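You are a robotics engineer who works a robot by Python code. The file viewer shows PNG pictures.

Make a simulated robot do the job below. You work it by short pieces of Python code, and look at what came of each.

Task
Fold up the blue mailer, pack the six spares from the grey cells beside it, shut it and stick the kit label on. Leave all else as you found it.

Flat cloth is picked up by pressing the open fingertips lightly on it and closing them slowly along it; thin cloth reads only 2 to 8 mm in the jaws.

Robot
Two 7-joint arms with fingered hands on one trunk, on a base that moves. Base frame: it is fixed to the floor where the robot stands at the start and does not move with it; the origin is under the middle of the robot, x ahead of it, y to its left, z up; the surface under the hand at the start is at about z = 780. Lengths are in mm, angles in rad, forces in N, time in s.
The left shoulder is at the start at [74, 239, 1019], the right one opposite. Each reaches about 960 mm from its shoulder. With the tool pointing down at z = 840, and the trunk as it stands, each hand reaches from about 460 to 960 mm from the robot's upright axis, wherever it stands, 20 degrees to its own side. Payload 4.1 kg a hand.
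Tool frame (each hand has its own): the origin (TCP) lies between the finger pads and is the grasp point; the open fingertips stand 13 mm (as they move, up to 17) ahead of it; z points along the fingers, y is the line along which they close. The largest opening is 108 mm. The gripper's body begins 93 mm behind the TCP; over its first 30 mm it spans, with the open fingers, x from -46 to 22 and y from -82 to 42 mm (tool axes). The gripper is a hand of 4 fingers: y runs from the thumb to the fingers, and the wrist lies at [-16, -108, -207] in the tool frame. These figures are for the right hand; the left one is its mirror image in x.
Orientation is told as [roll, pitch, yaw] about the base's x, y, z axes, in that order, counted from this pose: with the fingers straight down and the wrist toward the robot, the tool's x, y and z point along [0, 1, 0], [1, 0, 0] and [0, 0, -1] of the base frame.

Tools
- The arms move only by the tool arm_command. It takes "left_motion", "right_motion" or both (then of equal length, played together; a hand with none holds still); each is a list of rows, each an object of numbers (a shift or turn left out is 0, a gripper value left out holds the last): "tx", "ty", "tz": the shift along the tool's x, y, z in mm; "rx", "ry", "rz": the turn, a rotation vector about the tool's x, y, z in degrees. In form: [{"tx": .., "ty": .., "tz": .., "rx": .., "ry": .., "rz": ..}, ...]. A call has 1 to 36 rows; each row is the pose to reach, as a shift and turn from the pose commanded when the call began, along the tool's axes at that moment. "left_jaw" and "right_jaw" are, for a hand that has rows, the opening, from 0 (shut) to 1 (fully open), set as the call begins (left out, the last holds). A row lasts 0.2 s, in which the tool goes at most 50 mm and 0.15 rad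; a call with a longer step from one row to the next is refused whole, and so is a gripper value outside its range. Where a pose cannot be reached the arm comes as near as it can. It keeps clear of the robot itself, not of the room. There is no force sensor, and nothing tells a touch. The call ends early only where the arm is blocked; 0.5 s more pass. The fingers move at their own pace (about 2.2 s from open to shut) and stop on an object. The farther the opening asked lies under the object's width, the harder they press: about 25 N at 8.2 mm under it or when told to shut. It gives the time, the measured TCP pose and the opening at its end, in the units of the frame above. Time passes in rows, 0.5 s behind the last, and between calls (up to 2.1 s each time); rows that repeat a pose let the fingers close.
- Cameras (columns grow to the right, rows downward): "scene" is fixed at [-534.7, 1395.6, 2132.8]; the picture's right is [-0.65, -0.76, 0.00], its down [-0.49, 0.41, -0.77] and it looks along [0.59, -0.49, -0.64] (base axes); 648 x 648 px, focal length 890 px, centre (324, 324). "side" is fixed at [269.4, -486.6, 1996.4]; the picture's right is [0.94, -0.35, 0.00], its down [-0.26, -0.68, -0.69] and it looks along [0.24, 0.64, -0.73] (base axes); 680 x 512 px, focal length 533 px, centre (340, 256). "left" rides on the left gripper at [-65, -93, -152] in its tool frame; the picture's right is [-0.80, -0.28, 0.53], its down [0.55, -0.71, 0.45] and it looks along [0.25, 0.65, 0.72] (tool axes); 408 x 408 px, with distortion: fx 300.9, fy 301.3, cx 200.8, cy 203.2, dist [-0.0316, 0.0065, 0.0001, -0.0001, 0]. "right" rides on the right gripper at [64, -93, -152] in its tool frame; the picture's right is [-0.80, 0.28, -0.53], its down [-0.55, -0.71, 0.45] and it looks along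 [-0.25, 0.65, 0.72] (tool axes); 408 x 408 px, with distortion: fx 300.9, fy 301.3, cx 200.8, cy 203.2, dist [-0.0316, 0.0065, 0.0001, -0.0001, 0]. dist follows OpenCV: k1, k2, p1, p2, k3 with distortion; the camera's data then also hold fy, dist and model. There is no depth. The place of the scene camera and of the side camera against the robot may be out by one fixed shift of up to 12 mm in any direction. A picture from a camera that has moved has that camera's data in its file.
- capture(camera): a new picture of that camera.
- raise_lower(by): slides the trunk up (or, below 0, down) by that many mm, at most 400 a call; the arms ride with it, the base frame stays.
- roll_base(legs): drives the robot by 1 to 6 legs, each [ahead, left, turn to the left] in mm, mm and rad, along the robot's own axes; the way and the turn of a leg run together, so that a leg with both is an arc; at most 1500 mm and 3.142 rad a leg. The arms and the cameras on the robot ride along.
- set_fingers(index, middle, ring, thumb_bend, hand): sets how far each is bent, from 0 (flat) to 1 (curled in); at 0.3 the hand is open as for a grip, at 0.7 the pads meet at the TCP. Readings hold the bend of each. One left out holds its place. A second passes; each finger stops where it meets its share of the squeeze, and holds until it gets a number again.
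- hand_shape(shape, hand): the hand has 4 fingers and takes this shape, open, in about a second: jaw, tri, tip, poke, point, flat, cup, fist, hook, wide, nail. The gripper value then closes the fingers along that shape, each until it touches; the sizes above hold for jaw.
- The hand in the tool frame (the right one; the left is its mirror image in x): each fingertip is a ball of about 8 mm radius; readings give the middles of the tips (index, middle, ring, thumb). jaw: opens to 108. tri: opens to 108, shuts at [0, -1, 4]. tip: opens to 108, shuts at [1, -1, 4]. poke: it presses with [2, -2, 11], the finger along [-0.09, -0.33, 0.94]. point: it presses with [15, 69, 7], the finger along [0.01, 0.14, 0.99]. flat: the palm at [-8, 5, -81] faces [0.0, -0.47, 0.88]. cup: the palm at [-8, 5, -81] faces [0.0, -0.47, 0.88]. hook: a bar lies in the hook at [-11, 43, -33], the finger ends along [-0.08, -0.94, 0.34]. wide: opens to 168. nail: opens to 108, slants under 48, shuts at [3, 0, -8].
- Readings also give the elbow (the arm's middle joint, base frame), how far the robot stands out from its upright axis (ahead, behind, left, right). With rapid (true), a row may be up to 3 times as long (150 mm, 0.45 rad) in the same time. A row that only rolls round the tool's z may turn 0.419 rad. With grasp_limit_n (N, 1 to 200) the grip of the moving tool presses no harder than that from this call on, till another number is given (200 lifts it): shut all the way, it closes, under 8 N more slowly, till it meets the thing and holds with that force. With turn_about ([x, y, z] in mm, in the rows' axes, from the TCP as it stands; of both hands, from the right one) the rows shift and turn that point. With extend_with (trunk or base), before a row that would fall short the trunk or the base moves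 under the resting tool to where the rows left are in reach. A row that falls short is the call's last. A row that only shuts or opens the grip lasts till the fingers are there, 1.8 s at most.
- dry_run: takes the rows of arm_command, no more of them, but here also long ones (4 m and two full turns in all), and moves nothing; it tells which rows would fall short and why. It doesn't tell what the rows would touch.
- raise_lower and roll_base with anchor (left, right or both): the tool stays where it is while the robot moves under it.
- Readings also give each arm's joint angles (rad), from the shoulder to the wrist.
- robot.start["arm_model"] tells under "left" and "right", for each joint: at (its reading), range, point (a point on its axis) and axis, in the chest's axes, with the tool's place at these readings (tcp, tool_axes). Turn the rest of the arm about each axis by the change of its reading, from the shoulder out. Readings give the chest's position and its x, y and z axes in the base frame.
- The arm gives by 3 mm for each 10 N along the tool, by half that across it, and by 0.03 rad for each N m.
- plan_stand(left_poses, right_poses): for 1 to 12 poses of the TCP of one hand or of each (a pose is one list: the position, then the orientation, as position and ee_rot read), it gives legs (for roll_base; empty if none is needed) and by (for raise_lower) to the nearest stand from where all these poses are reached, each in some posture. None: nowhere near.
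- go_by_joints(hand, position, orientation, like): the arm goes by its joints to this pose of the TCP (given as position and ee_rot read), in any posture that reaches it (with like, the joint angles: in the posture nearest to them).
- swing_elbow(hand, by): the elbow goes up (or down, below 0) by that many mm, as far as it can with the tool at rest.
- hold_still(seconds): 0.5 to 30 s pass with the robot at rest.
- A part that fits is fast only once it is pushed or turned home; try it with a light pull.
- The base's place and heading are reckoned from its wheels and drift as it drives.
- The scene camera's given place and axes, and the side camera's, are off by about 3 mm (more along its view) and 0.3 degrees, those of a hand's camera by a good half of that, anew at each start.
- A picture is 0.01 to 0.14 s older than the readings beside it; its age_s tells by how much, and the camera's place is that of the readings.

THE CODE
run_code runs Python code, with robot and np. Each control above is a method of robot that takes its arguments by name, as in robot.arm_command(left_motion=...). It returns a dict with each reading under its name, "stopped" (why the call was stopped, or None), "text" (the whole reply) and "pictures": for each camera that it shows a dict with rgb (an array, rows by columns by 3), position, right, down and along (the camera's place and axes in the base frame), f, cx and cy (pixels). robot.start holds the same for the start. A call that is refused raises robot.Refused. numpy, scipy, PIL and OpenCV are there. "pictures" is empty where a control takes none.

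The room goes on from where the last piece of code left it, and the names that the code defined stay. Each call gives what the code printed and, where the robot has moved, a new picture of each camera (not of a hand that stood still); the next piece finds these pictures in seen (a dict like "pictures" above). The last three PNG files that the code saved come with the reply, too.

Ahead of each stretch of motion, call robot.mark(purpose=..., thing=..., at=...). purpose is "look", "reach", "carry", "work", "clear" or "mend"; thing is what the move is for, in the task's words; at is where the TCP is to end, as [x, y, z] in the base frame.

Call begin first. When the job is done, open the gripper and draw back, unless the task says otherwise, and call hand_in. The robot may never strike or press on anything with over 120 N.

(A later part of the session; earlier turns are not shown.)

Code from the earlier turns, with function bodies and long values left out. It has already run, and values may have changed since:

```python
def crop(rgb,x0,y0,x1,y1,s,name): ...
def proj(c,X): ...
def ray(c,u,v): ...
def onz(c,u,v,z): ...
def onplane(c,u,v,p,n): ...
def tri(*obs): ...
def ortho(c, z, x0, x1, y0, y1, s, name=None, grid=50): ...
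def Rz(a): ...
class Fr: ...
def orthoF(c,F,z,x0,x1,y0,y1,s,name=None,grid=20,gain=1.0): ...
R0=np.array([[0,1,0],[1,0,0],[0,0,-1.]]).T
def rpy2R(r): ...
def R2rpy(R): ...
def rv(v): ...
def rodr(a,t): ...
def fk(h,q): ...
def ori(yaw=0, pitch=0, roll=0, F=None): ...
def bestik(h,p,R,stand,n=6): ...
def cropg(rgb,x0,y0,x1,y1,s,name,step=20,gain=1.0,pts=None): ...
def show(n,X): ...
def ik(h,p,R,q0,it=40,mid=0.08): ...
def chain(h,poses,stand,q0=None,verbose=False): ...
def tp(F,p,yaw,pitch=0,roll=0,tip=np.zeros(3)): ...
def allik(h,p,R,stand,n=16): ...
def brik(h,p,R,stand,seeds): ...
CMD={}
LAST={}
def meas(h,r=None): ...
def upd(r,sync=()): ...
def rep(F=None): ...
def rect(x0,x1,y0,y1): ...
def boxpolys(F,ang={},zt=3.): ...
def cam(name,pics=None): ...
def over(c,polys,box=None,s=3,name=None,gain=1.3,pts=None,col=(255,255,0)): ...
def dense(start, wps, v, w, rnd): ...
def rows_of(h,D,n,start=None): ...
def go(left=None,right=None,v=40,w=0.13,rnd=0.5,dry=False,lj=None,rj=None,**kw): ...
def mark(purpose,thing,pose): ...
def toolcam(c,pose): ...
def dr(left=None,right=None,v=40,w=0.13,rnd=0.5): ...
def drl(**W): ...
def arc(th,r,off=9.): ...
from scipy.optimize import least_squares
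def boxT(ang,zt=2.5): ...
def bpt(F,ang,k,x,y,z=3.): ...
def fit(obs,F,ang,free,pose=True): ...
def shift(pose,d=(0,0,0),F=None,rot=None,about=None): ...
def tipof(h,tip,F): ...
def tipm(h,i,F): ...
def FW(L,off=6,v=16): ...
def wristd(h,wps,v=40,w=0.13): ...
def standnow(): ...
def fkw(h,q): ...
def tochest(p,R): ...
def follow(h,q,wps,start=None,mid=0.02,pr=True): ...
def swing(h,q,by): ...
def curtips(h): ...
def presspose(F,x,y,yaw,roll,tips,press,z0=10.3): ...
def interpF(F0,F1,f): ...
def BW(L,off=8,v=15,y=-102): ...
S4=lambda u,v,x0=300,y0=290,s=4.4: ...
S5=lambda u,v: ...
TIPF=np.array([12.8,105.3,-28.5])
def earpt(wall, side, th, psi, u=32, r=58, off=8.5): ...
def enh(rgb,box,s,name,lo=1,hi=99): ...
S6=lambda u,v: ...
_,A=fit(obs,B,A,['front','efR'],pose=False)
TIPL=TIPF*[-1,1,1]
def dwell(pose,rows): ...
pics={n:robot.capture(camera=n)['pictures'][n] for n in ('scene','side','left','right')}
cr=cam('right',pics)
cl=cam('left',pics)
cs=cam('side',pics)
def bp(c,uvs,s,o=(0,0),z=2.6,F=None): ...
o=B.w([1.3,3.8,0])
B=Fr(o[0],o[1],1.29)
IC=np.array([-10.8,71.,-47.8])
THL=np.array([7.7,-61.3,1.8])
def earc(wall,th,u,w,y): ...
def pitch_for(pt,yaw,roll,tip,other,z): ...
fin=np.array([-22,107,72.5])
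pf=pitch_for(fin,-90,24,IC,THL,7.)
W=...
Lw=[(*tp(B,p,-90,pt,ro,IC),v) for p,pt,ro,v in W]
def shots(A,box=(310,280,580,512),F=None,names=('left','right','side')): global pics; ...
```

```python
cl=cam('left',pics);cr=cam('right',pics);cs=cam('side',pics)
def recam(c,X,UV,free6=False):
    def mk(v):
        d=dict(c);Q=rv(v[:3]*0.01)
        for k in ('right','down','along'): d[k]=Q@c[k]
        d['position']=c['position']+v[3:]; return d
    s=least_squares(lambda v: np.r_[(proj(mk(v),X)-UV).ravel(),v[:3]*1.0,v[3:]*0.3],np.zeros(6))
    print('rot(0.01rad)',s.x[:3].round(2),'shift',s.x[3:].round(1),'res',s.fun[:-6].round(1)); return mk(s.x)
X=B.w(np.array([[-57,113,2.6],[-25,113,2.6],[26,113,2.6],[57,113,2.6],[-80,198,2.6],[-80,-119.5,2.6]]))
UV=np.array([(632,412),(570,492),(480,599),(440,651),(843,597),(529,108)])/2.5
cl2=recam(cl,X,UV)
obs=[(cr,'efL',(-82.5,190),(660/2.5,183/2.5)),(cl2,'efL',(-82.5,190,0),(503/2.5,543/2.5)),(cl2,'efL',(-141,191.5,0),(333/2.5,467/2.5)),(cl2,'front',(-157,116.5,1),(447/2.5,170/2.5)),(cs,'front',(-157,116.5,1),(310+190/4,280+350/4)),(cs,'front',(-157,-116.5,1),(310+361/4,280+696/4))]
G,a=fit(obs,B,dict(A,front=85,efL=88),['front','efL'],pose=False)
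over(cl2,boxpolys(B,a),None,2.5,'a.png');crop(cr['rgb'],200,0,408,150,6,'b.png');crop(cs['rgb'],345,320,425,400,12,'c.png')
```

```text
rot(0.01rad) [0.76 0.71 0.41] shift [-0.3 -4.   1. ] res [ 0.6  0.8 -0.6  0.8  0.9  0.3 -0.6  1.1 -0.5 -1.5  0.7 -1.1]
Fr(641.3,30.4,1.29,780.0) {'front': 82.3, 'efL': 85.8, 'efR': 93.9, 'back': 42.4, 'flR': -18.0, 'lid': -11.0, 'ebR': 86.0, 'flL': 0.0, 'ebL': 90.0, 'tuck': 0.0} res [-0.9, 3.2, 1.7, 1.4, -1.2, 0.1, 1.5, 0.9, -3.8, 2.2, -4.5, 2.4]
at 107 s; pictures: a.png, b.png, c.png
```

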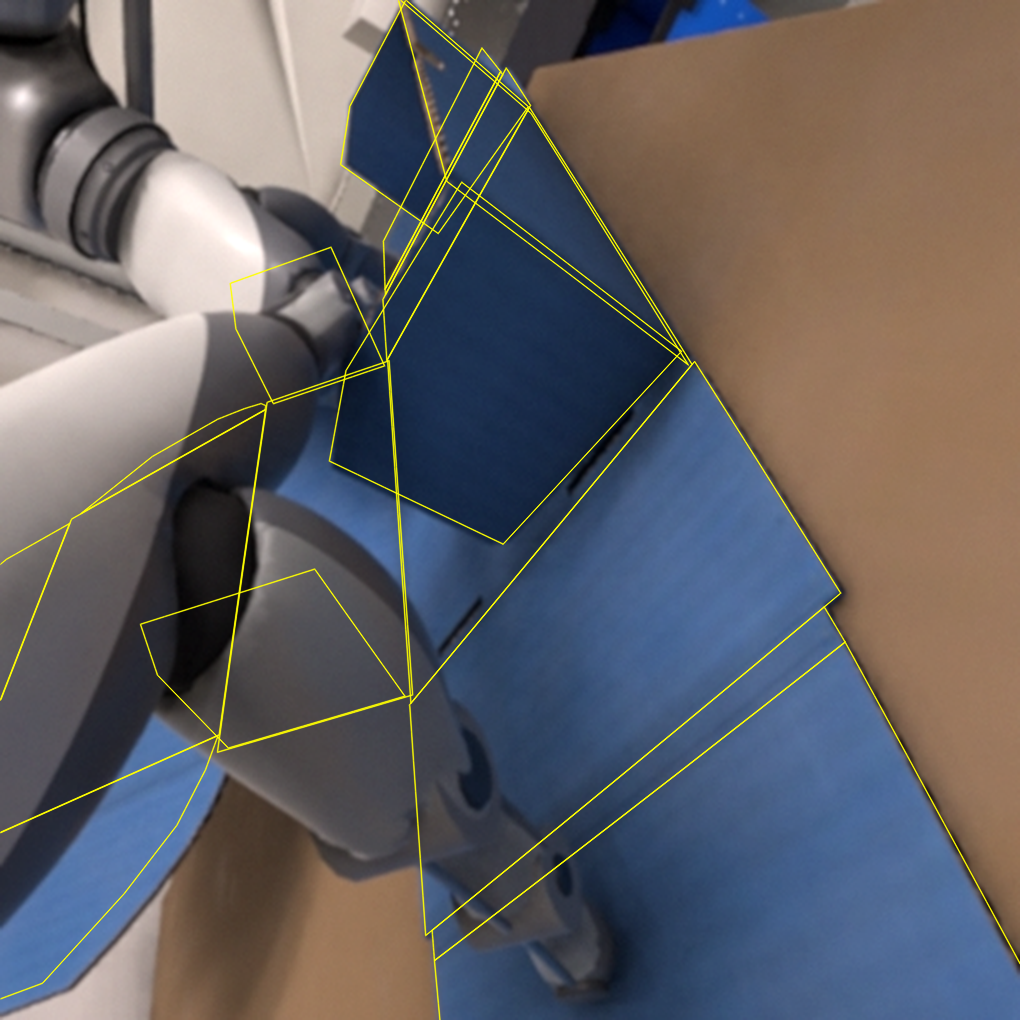

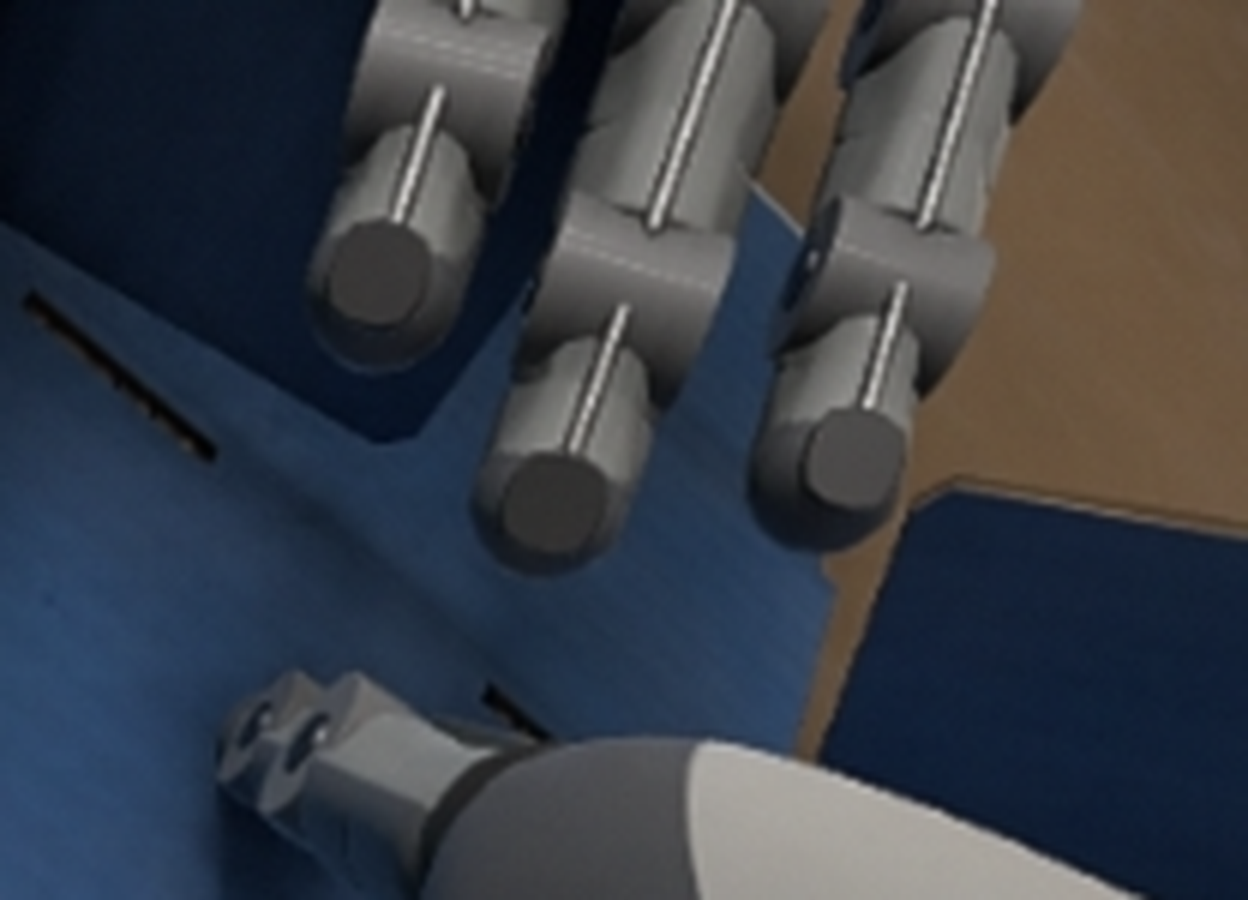

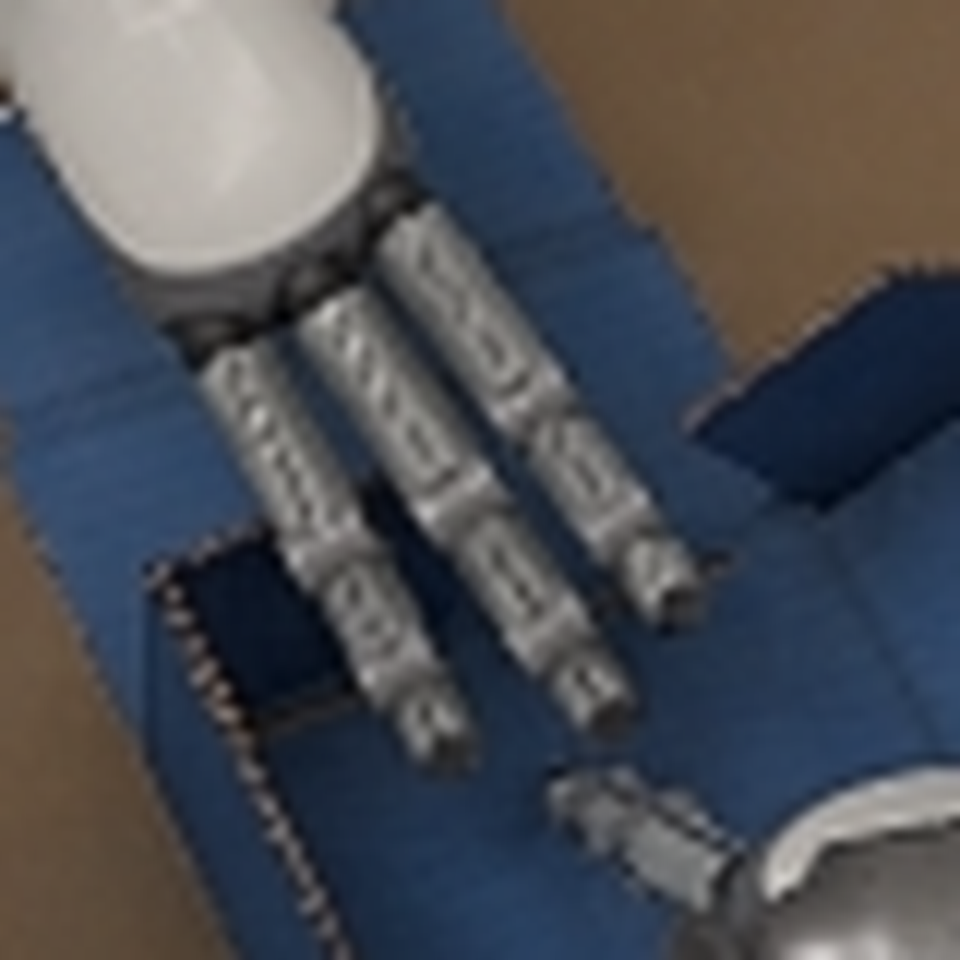

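```python
S=lambda u,v:(cs,345+u/12,320+v/12); Rr=lambda u,v:(cr,200+u/6,v/6)
pl,Rl=meas('left')
for nm,a,b in (('mid tip',S(598,698),Rr(558,505)),('mid DIP',S(555,635),Rr(632,305)),('mid PIP',S(462,497),Rr(735,10)),('ring tip',S(672,588),Rr(828,470)),('ring DIP',S(628,535),Rr(892,305)),('ring PIP',S(535,402),Rr(965,35)),('idx tip',S(438,738),Rr(388,290)),('idx DIP',S(405,685),Rr(452,105))):
    X,e=tri(a,b); print(nm,B.l(X).round(1),(Rl.T@(X-pl)).round(1),e)
```

```text
mid tip [-3.3 65.7 61.2] [ 11.7 108.4 -16.9] [array([ 0.7, -0.2]), array([-2.6, -1.6])]
mid DIP [-10.3  74.8  75.7] [ 11.7 102.  -34.3] [array([ 0.5, -0.2]), array([-2.1, -1.2])]
mid PIP [-17.6 105.   87.4] [ 11.8  74.3 -52.6] [array([ 0.5, -0.2]), array([-2.4, -1.2])]
ring tip [15.4 74.5 77.6] [ 36.  102.6 -25.5] [array([ 0.3, -0.1]), array([-1.2, -0.9])]
ring DIP [ 9.3 83.6 88. ] [ 35.2  95.4 -38.9] [array([ 0.4, -0.1]), array([-1.6, -1.2])]
ring PIP [  2.6 114.6  96.8] [ 34.7  66.4 -54.4] [array([ 0.4, -0.1]), array([-1.8, -1.1])]
idx tip [-33.3  71.   60.9] [-15.4 103.2 -29.6] [array([ 2. , -1.3]), array([-9.4, -3.8])]
idx DIP [-38.9  77.5  74.6] [-14.7  99.2 -45.3] [array([ 1.9, -1.2]), array([-9.2, -3.7])]
at 107 s; pictures: none, as the robot has not moved
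```

```python
robot.mark(purpose='work',thing='left ears of the blue mailer',at=[round(float(x),1) for x in CMD['left'][0]])
r=upd(robot.set_fingers(thumb_bend=1.0,hand='left')); print(LAST['r']['left_fingertips'],LAST['r']['left_bend'])
r=upd(robot.hold_still(seconds=1.8)); print(LAST['r']['left_fingertips']); rep(B)
shots(None,names=('left','right','scene'))
```

```text
[[-11.4, 104.9, -28.2], [12.2, 115.3, -21.5], [35.3, 107.8, -27.3], [-4.0, 9.7, -0.5]] [0.0, 0.0, 0.0, 0.24]
[[-11.2, 100.7, -23.6], [12.2, 115.3, -21.5], [35.3, 107.8, -27.3], [-13.9, 43.7, -50.6]]
t 110.2 stopped None base [115.6, -34.8, 0.173] chest z 1194.1
left tcp [ -6.9 168.4  24.8] err [-1.2 -1.7  0. ] [-0.   0.3  0.1] gap 48.5 bend [0.03, 0.0, 0.0, 1.0] 
   tips [[-26.3, 72.1, 59.2], [-4.0, 59.1, 69.1], [14.8, 69.1, 82.2], [-39.9, 132.3, 72.5]] 
   q [0.314, 0.747, -0.499, 2.084, 1.271, -1.052, -1.045]
right tcp [ 12.5 -40.9  -2.1] err [1.  2.  5.1] [1.8 0.  0.4] gap 161.1 bend [0.0, 1.0, 1.0, 0.28] 
   tips [[-1.1, 71.0, 7.0], [23.1, -34.9, 60.1], [39.3, -37.0, 66.2], [20.7, -102.4, 9.2]] 
   q [0.759, 0.66, -1.018, 1.955, 1.068, -1.248, -0.176]
at 110 s; pictures: scene, left, side, a.png, b.png, c.png
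```

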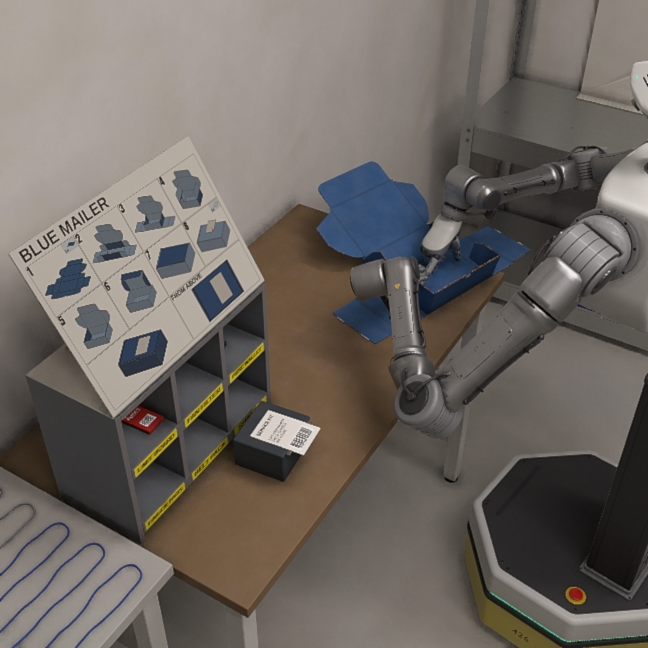

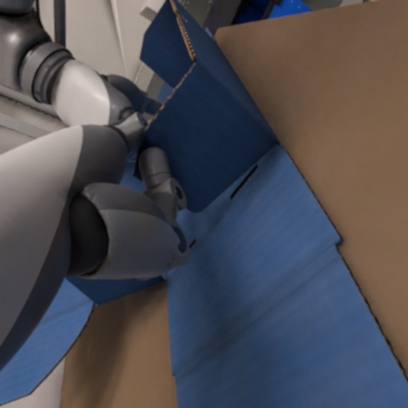

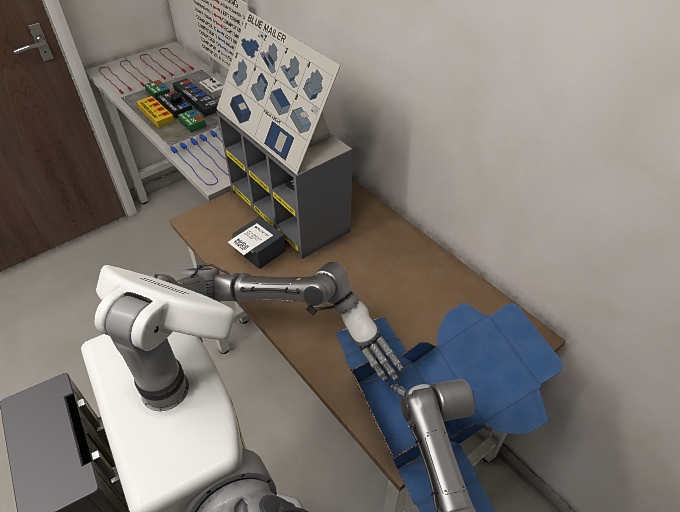

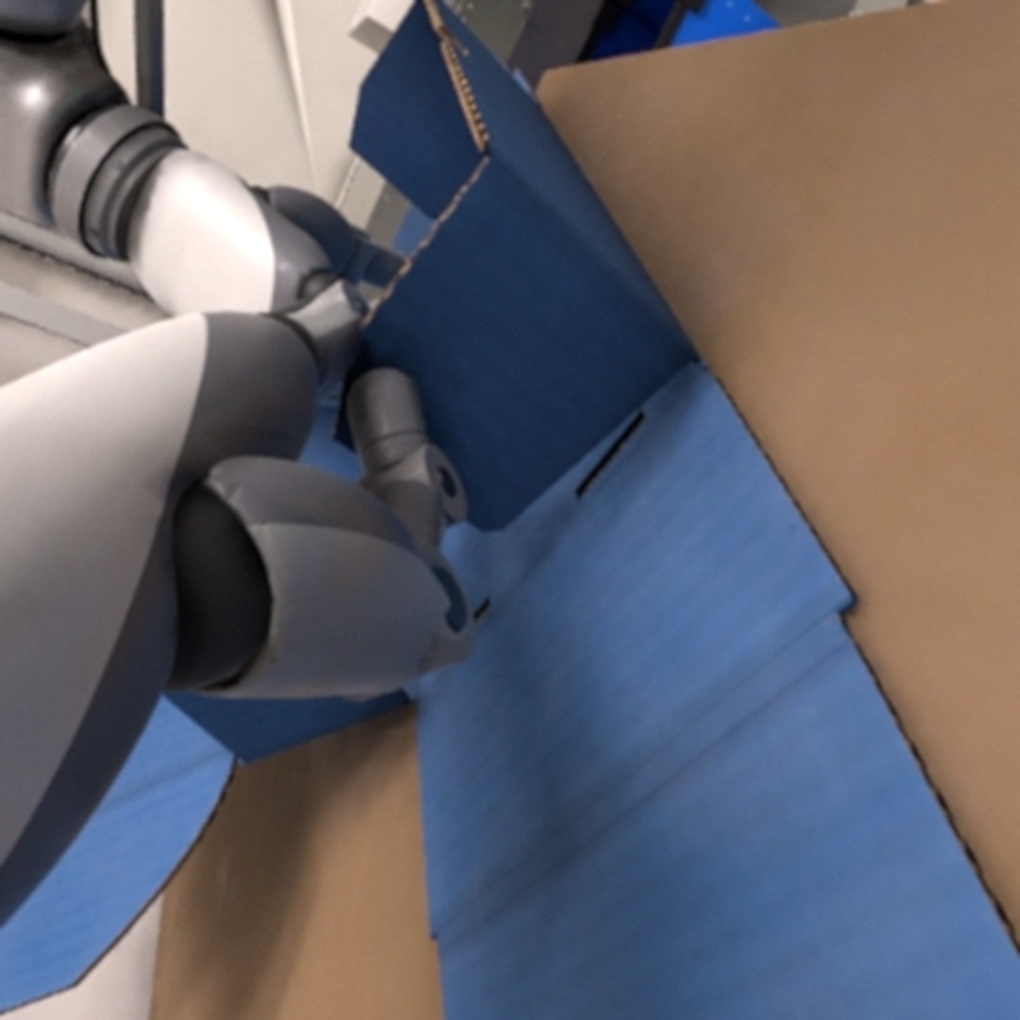

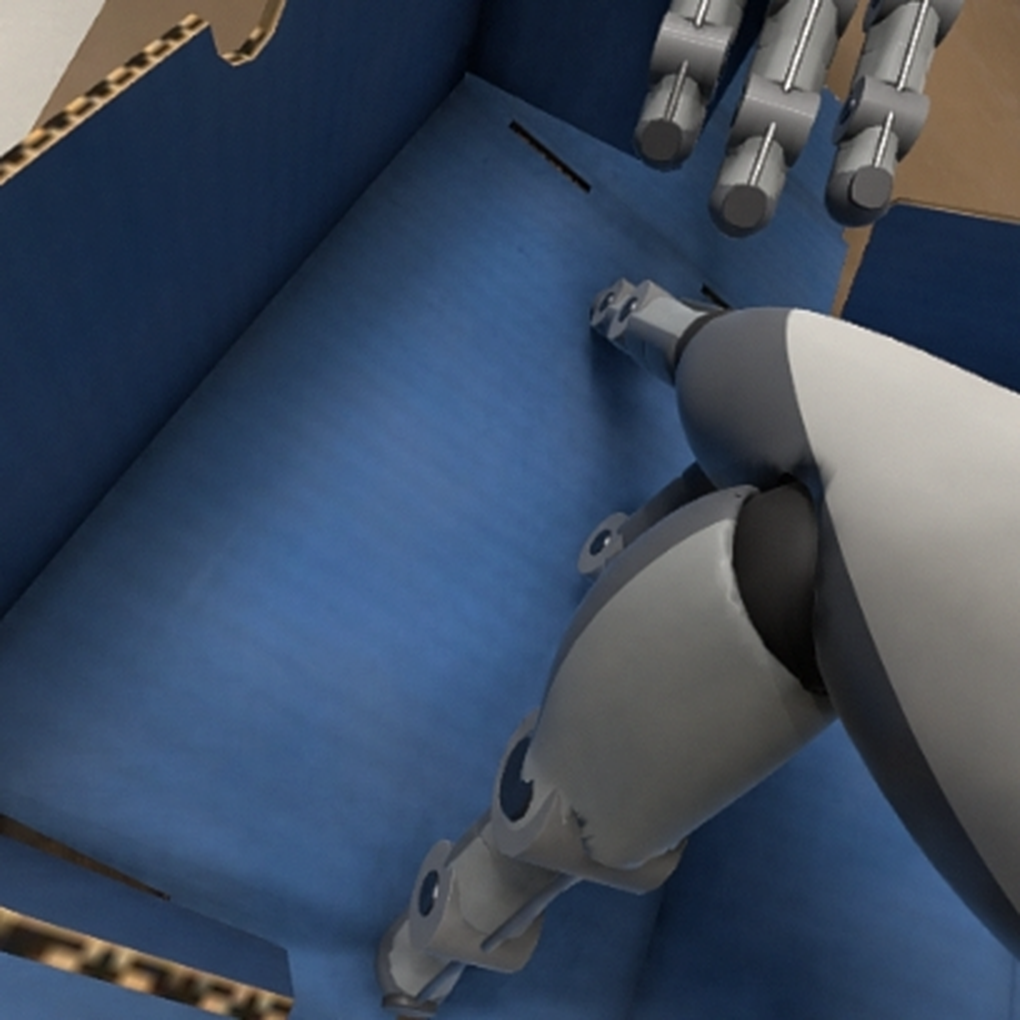

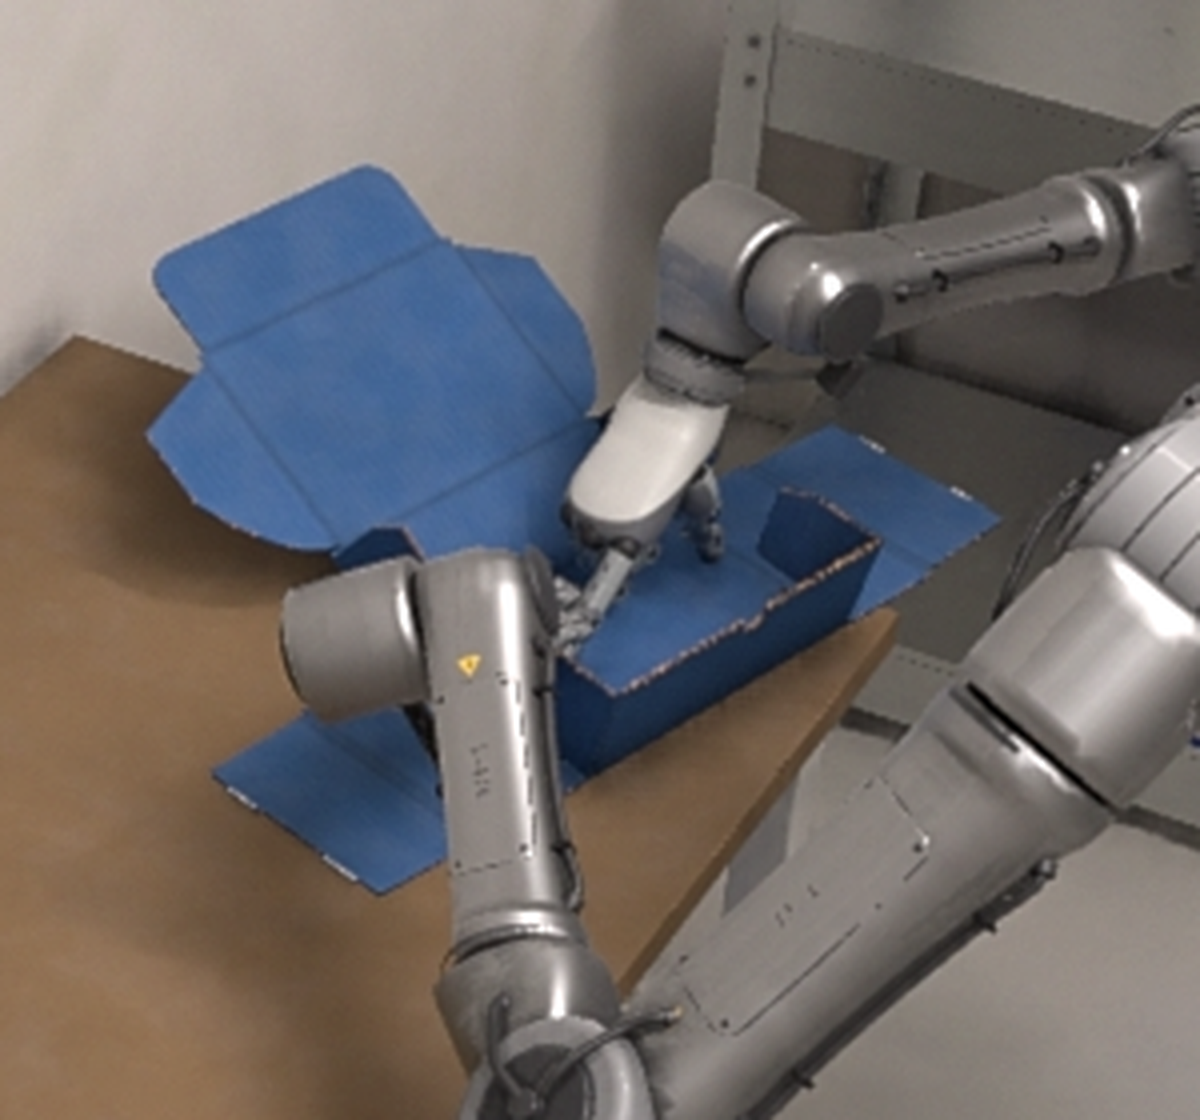

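```python
def ori2(yaw,pitch,roll,F=None):
    R=Rz(np.radians(yaw))@rv([np.radians(roll),0,0])@rv([0,-np.radians(pitch),0])@R0
    return R if F is None else F.R@R
def tp2(F,p,yaw,pitch=0,roll=0,tip=np.zeros(3)):
    R=ori2(yaw,pitch,roll,F); return F.w(p)-R@tip,R
IC2=np.array([-11,68,-54.]); RC2=np.array([33,68,-54.]); TH1=np.array([-13.9,43.7,-50.6])
print(tipof('left',IC2,B))
W=[((-43,104,75),17,23,6),((-39,97,70),22,23,6),((-26,93,68),22,24,6)]
Lw=[(*tp2(B,p,-90,pt,ro,IC2),v) for p,pt,ro,v in W]
for p,R,_ in Lw: print(B.l(p+R@IC2).round(1),'tip',B.l(p+R@TIPL).round(1),'mid',B.l(p+R@[12,115,-21]).round(1),'ring',B.l(p+R@RC2).round(1),'thumb',B.l(p+R@TH1).round(1),'cam',B.l(p+R@[-65,-93,-152]).round(1),'wrist',B.l(p+R@[16,-108,-207]).round(1))
print(wristd('left',Lw)); t=dr(Lw,None,rnd=0.4); print(t)
```

```text
[-37.70447628 110.92383757  80.77687721]
[-43. 104.  75.] tip [-39.4  60.9  61.9] mid [-14.9  49.4  67.6] ring [ -2.5 104.   92.2] thumb [-41.6 126.2  64.3] cam [-110.9  286.6   96.8] wrist [-55.2 317.  172.9]
[-39.  97.  70.] tip [-36.9  52.9  60.4] mid [-12.8  41.1  67. ] ring [ 1.5 97.  87.2] thumb [-36.9 118.3  57.6] cam [-100.6  283.    77. ] wrist [-43.8 317.5 150.4]
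[-26.  93.  68.] tip [-23.7  48.9  58.4] mid [ 0.3 37.1 65.5] ring [14.2 93.  85.9] thumb [-23.7 114.3  55.6] cam [-87.8 279.   73.9] wrist [-32.2 313.5 148.3]
[481, 486, 494, 502, 511, 518, 525, 531, 535, 539, 541, 541]
n=11 every row is in reach
at 110 s; pictures: scene, side
```

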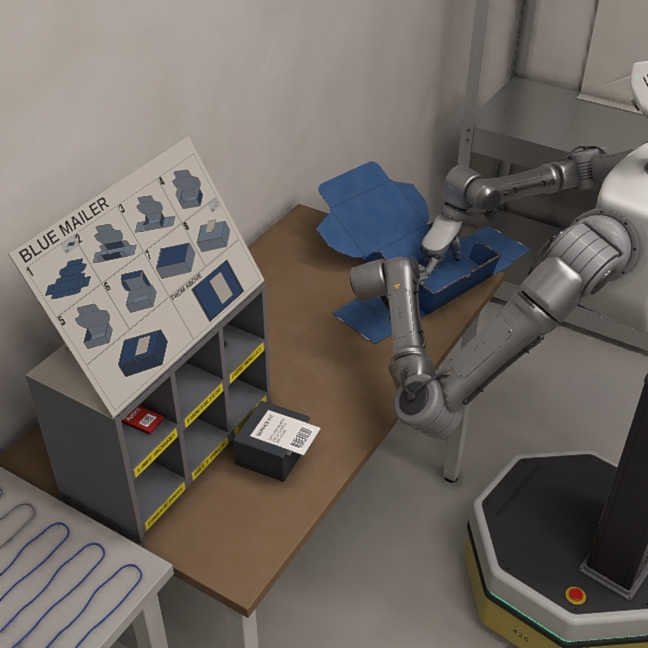

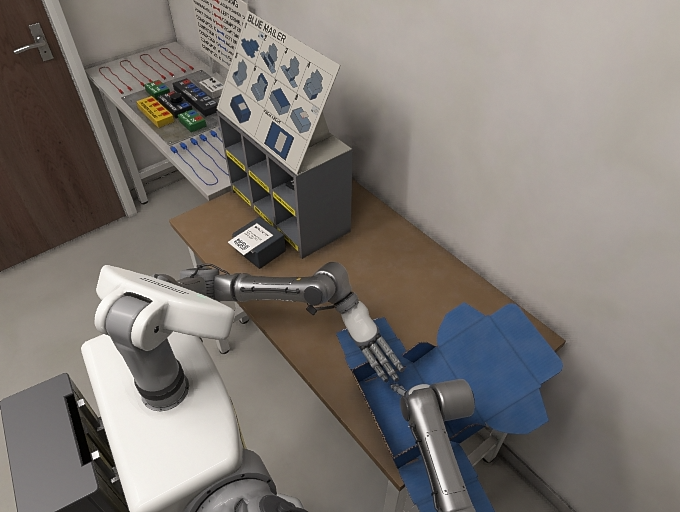

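```python
mark('work','front wall of the blue mailer',Lw[-1])
r=go(Lw,None,rnd=0.4)
print(LAST['r']['left_fingertips']); rep(B)
shots(dict(A,front=90,efL=102))
```

```text
[[-14.8, 109.9, -33.5], [12.2, 115.3, -21.5], [35.3, 107.8, -27.3], [-13.3, 41.6, -37.1]]
t 113.0 stopped None base [115.5, -34.8, 0.173] chest z 1194.5
left tcp [ 15.4 135.2   7.1] err [ 0.6 -0.6  3.6] [-0.1  1.6  0.6] gap 53.7 bend [0.0, 0.0, 0.0, 1.0] 
   tips [[-24.9, 45.6, 68.4], [3.6, 36.4, 70.3], [23.9, 45.7, 81.5], [-15.7, 110.3, 48.3]] 
   q [0.38, 0.667, -0.483, 1.862, 1.592, -1.063, -1.36]
right tcp [ 12.5 -41.1  -2.2] err [1.  1.8 5. ] [1.8 0.  0.4] gap 161.3 bend [0.0, 1.0, 1.0, 0.28] 
   tips [[-1.6, 72.7, 6.8], [23.1, -35.1, 60.0], [39.3, -37.2, 66.1], [20.7, -102.6, 9.1]] 
   q [0.759, 0.66, -1.018, 1.957, 1.068, -1.25, -0.175]
at 113 s; pictures: scene, left, side, a.png, b.png, c.png
```

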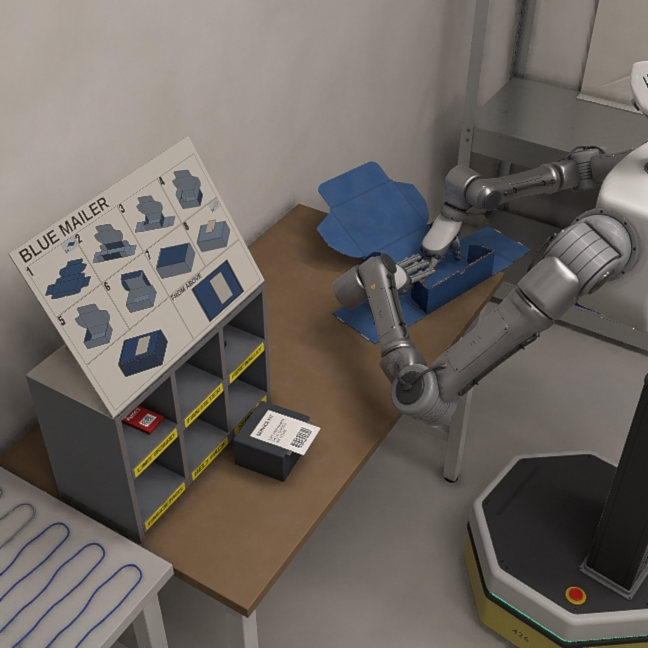

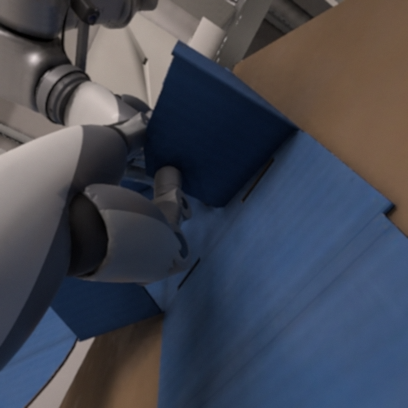

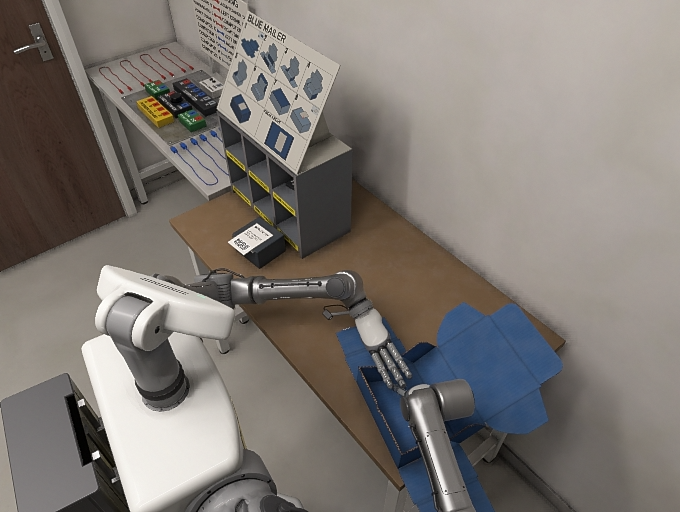

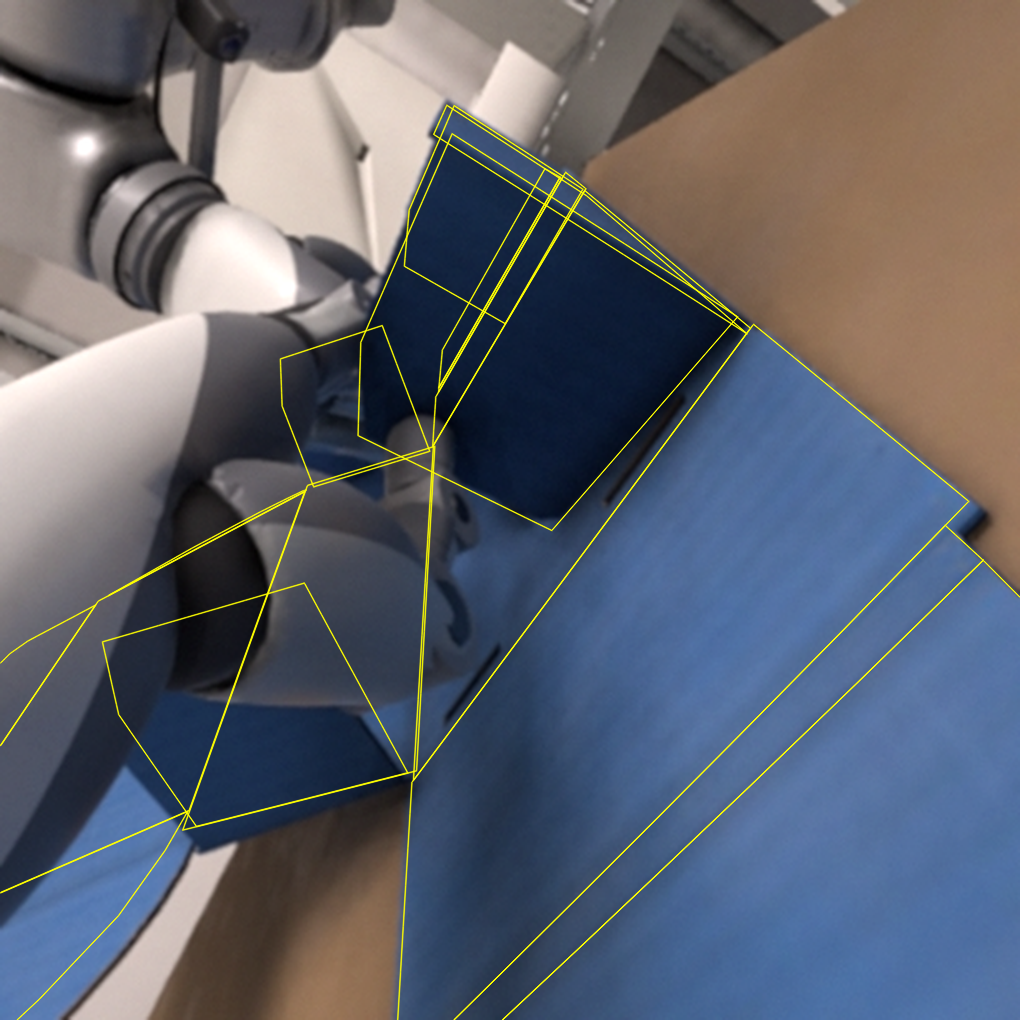

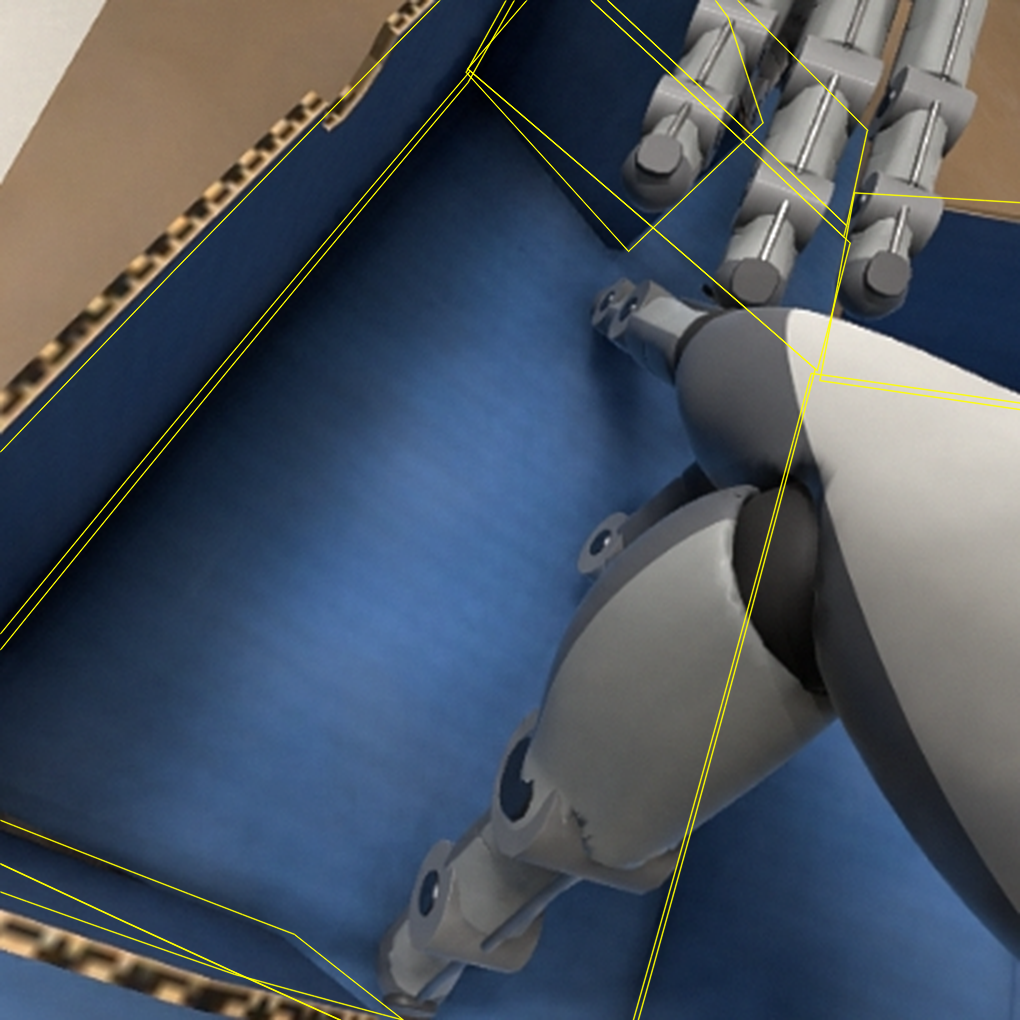

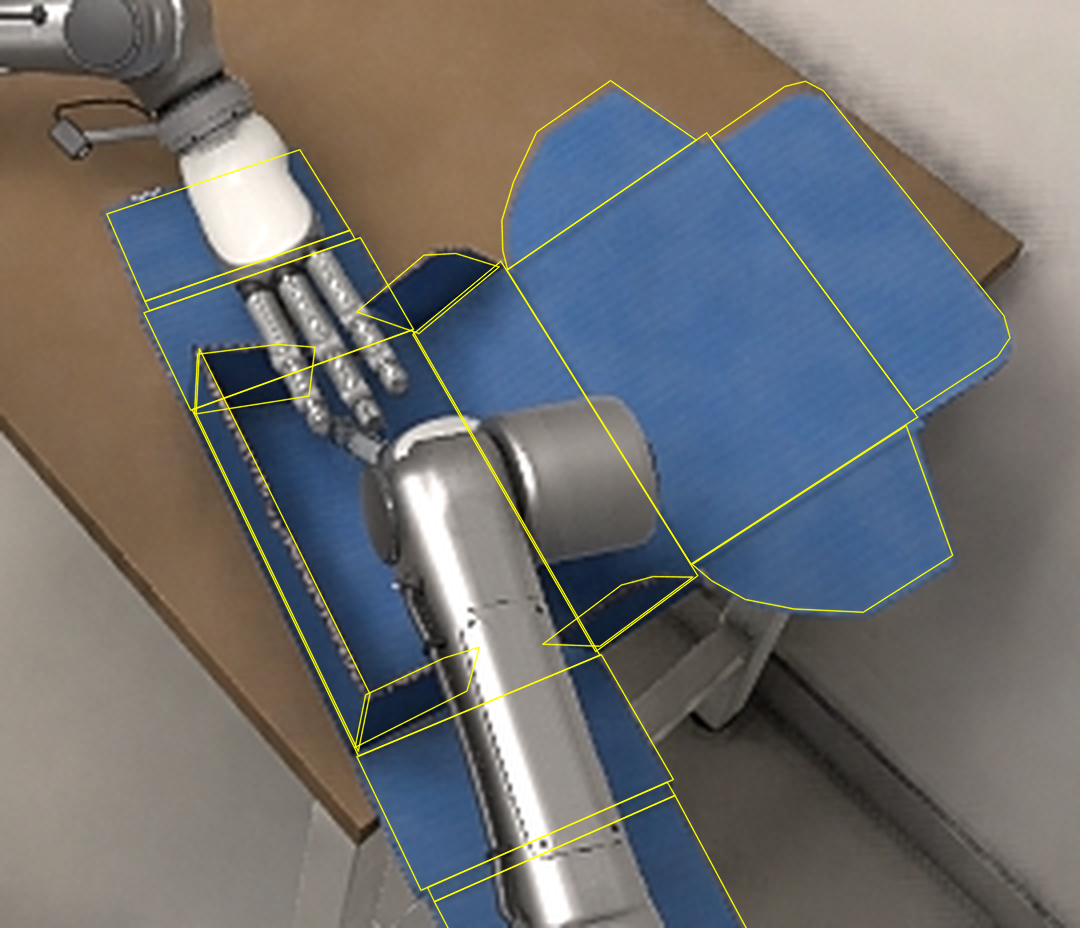

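```python
A.update(front=90,efL=102)
print(tipof('right',TIPF,B))
Rw=[(*tp(B,(-3,62,10),90,-12.5,0,TIPF),12),(*tp(B,(-5,48,28),90,-12.5,0,TIPF),22),(*tp(B,(-6,18,56),90,-12,0,TIPF),35),(*tp(B,(0,-8,100),90,-10,3,TIPF),40),(*tp2(B,(75,-120,150),90,0,18),40)]
for p,R,_ in Rw: print('tip',B.l(p+R@TIPF).round(0),'thumb',B.l(p+R@[-7,-61,2]).round(0),'ringk',B.l(p+R@[-28,30,-25]).round(0),'tcp',B.l(p).round(0))
print(wristd('right',Rw)); t=dr(None,Rw,rnd=0.4); print(t)
if 'every row is in reach' in t:
    mark('reach','right back ear of the blue mailer',Rw[-1])
    r=go(None,Rw,rnd=0.4)
    r=upd(robot.hand_shape(shape='jaw',hand='right'))
    rep(B); shots(A)
```

```text
[-1.30176247 66.09823038 -3.85139219]
tip [-3. 62. 10.] thumb [  17. -107.   16.] ringk [ 38. -12.  23.] tcp [ 10. -47.   5.]
tip [-5. 48. 28.] thumb [  15. -121.   34.] ringk [ 36. -26.  41.] tcp [  8. -61.  23.]
tip [-6. 18. 56.] thumb [  14. -151.   61.] ringk [ 35. -56.  68.] tcp [  7. -91.  50.]
tip [  0.  -8. 100.] thumb [  18. -177.   98.] ringk [ 41. -83. 108.] tcp [  11. -117.   90.]
tip [ 72. -15. 181.] thumb [  81. -181.  146.] ringk [109. -90. 165.] tcp [  75. -120.  150.]
[511, 506, 496, 482, 470, 471, 499, 538, 562, 565]
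n=9 every row is in reach
t 116.1 stopped None base [115.6, -34.8, 0.173] chest z 1194.4
left tcp [ 13.5 134.    3.8] err [-1.2 -1.8  0.3] [ 0.1  0.2 -0. ] gap 49.8 bend [0.0, 0.0, 0.0, 1.0] 
   tips [[-29.9, 46.8, 55.5], [-0.8, 35.1, 66.4], [19.3, 44.2, 78.1], [-18.8, 109.3, 44.2]] 
   q [0.37, 0.667, -0.483, 1.869, 1.587, -1.058, -1.389]
right tcp [  74.5 -120.4  150.2] err [-0.5 -0.4  0.2] [-0.2  0.  -0. ] gap 104.3 bend [0.31, 0.31, 0.31, 0.31] 
   tips [[64.6, -59.5, 149.3], [83.1, -60.0, 143.1], [99.5, -60.8, 140.4], [80.8, -181.4, 146.9]] 
   q [0.901, 0.859, -0.689, 1.745, 1.806, -1.41, -0.41]
at 116 s; pictures: scene, right, left, side, a.png, b.png, c.png
```

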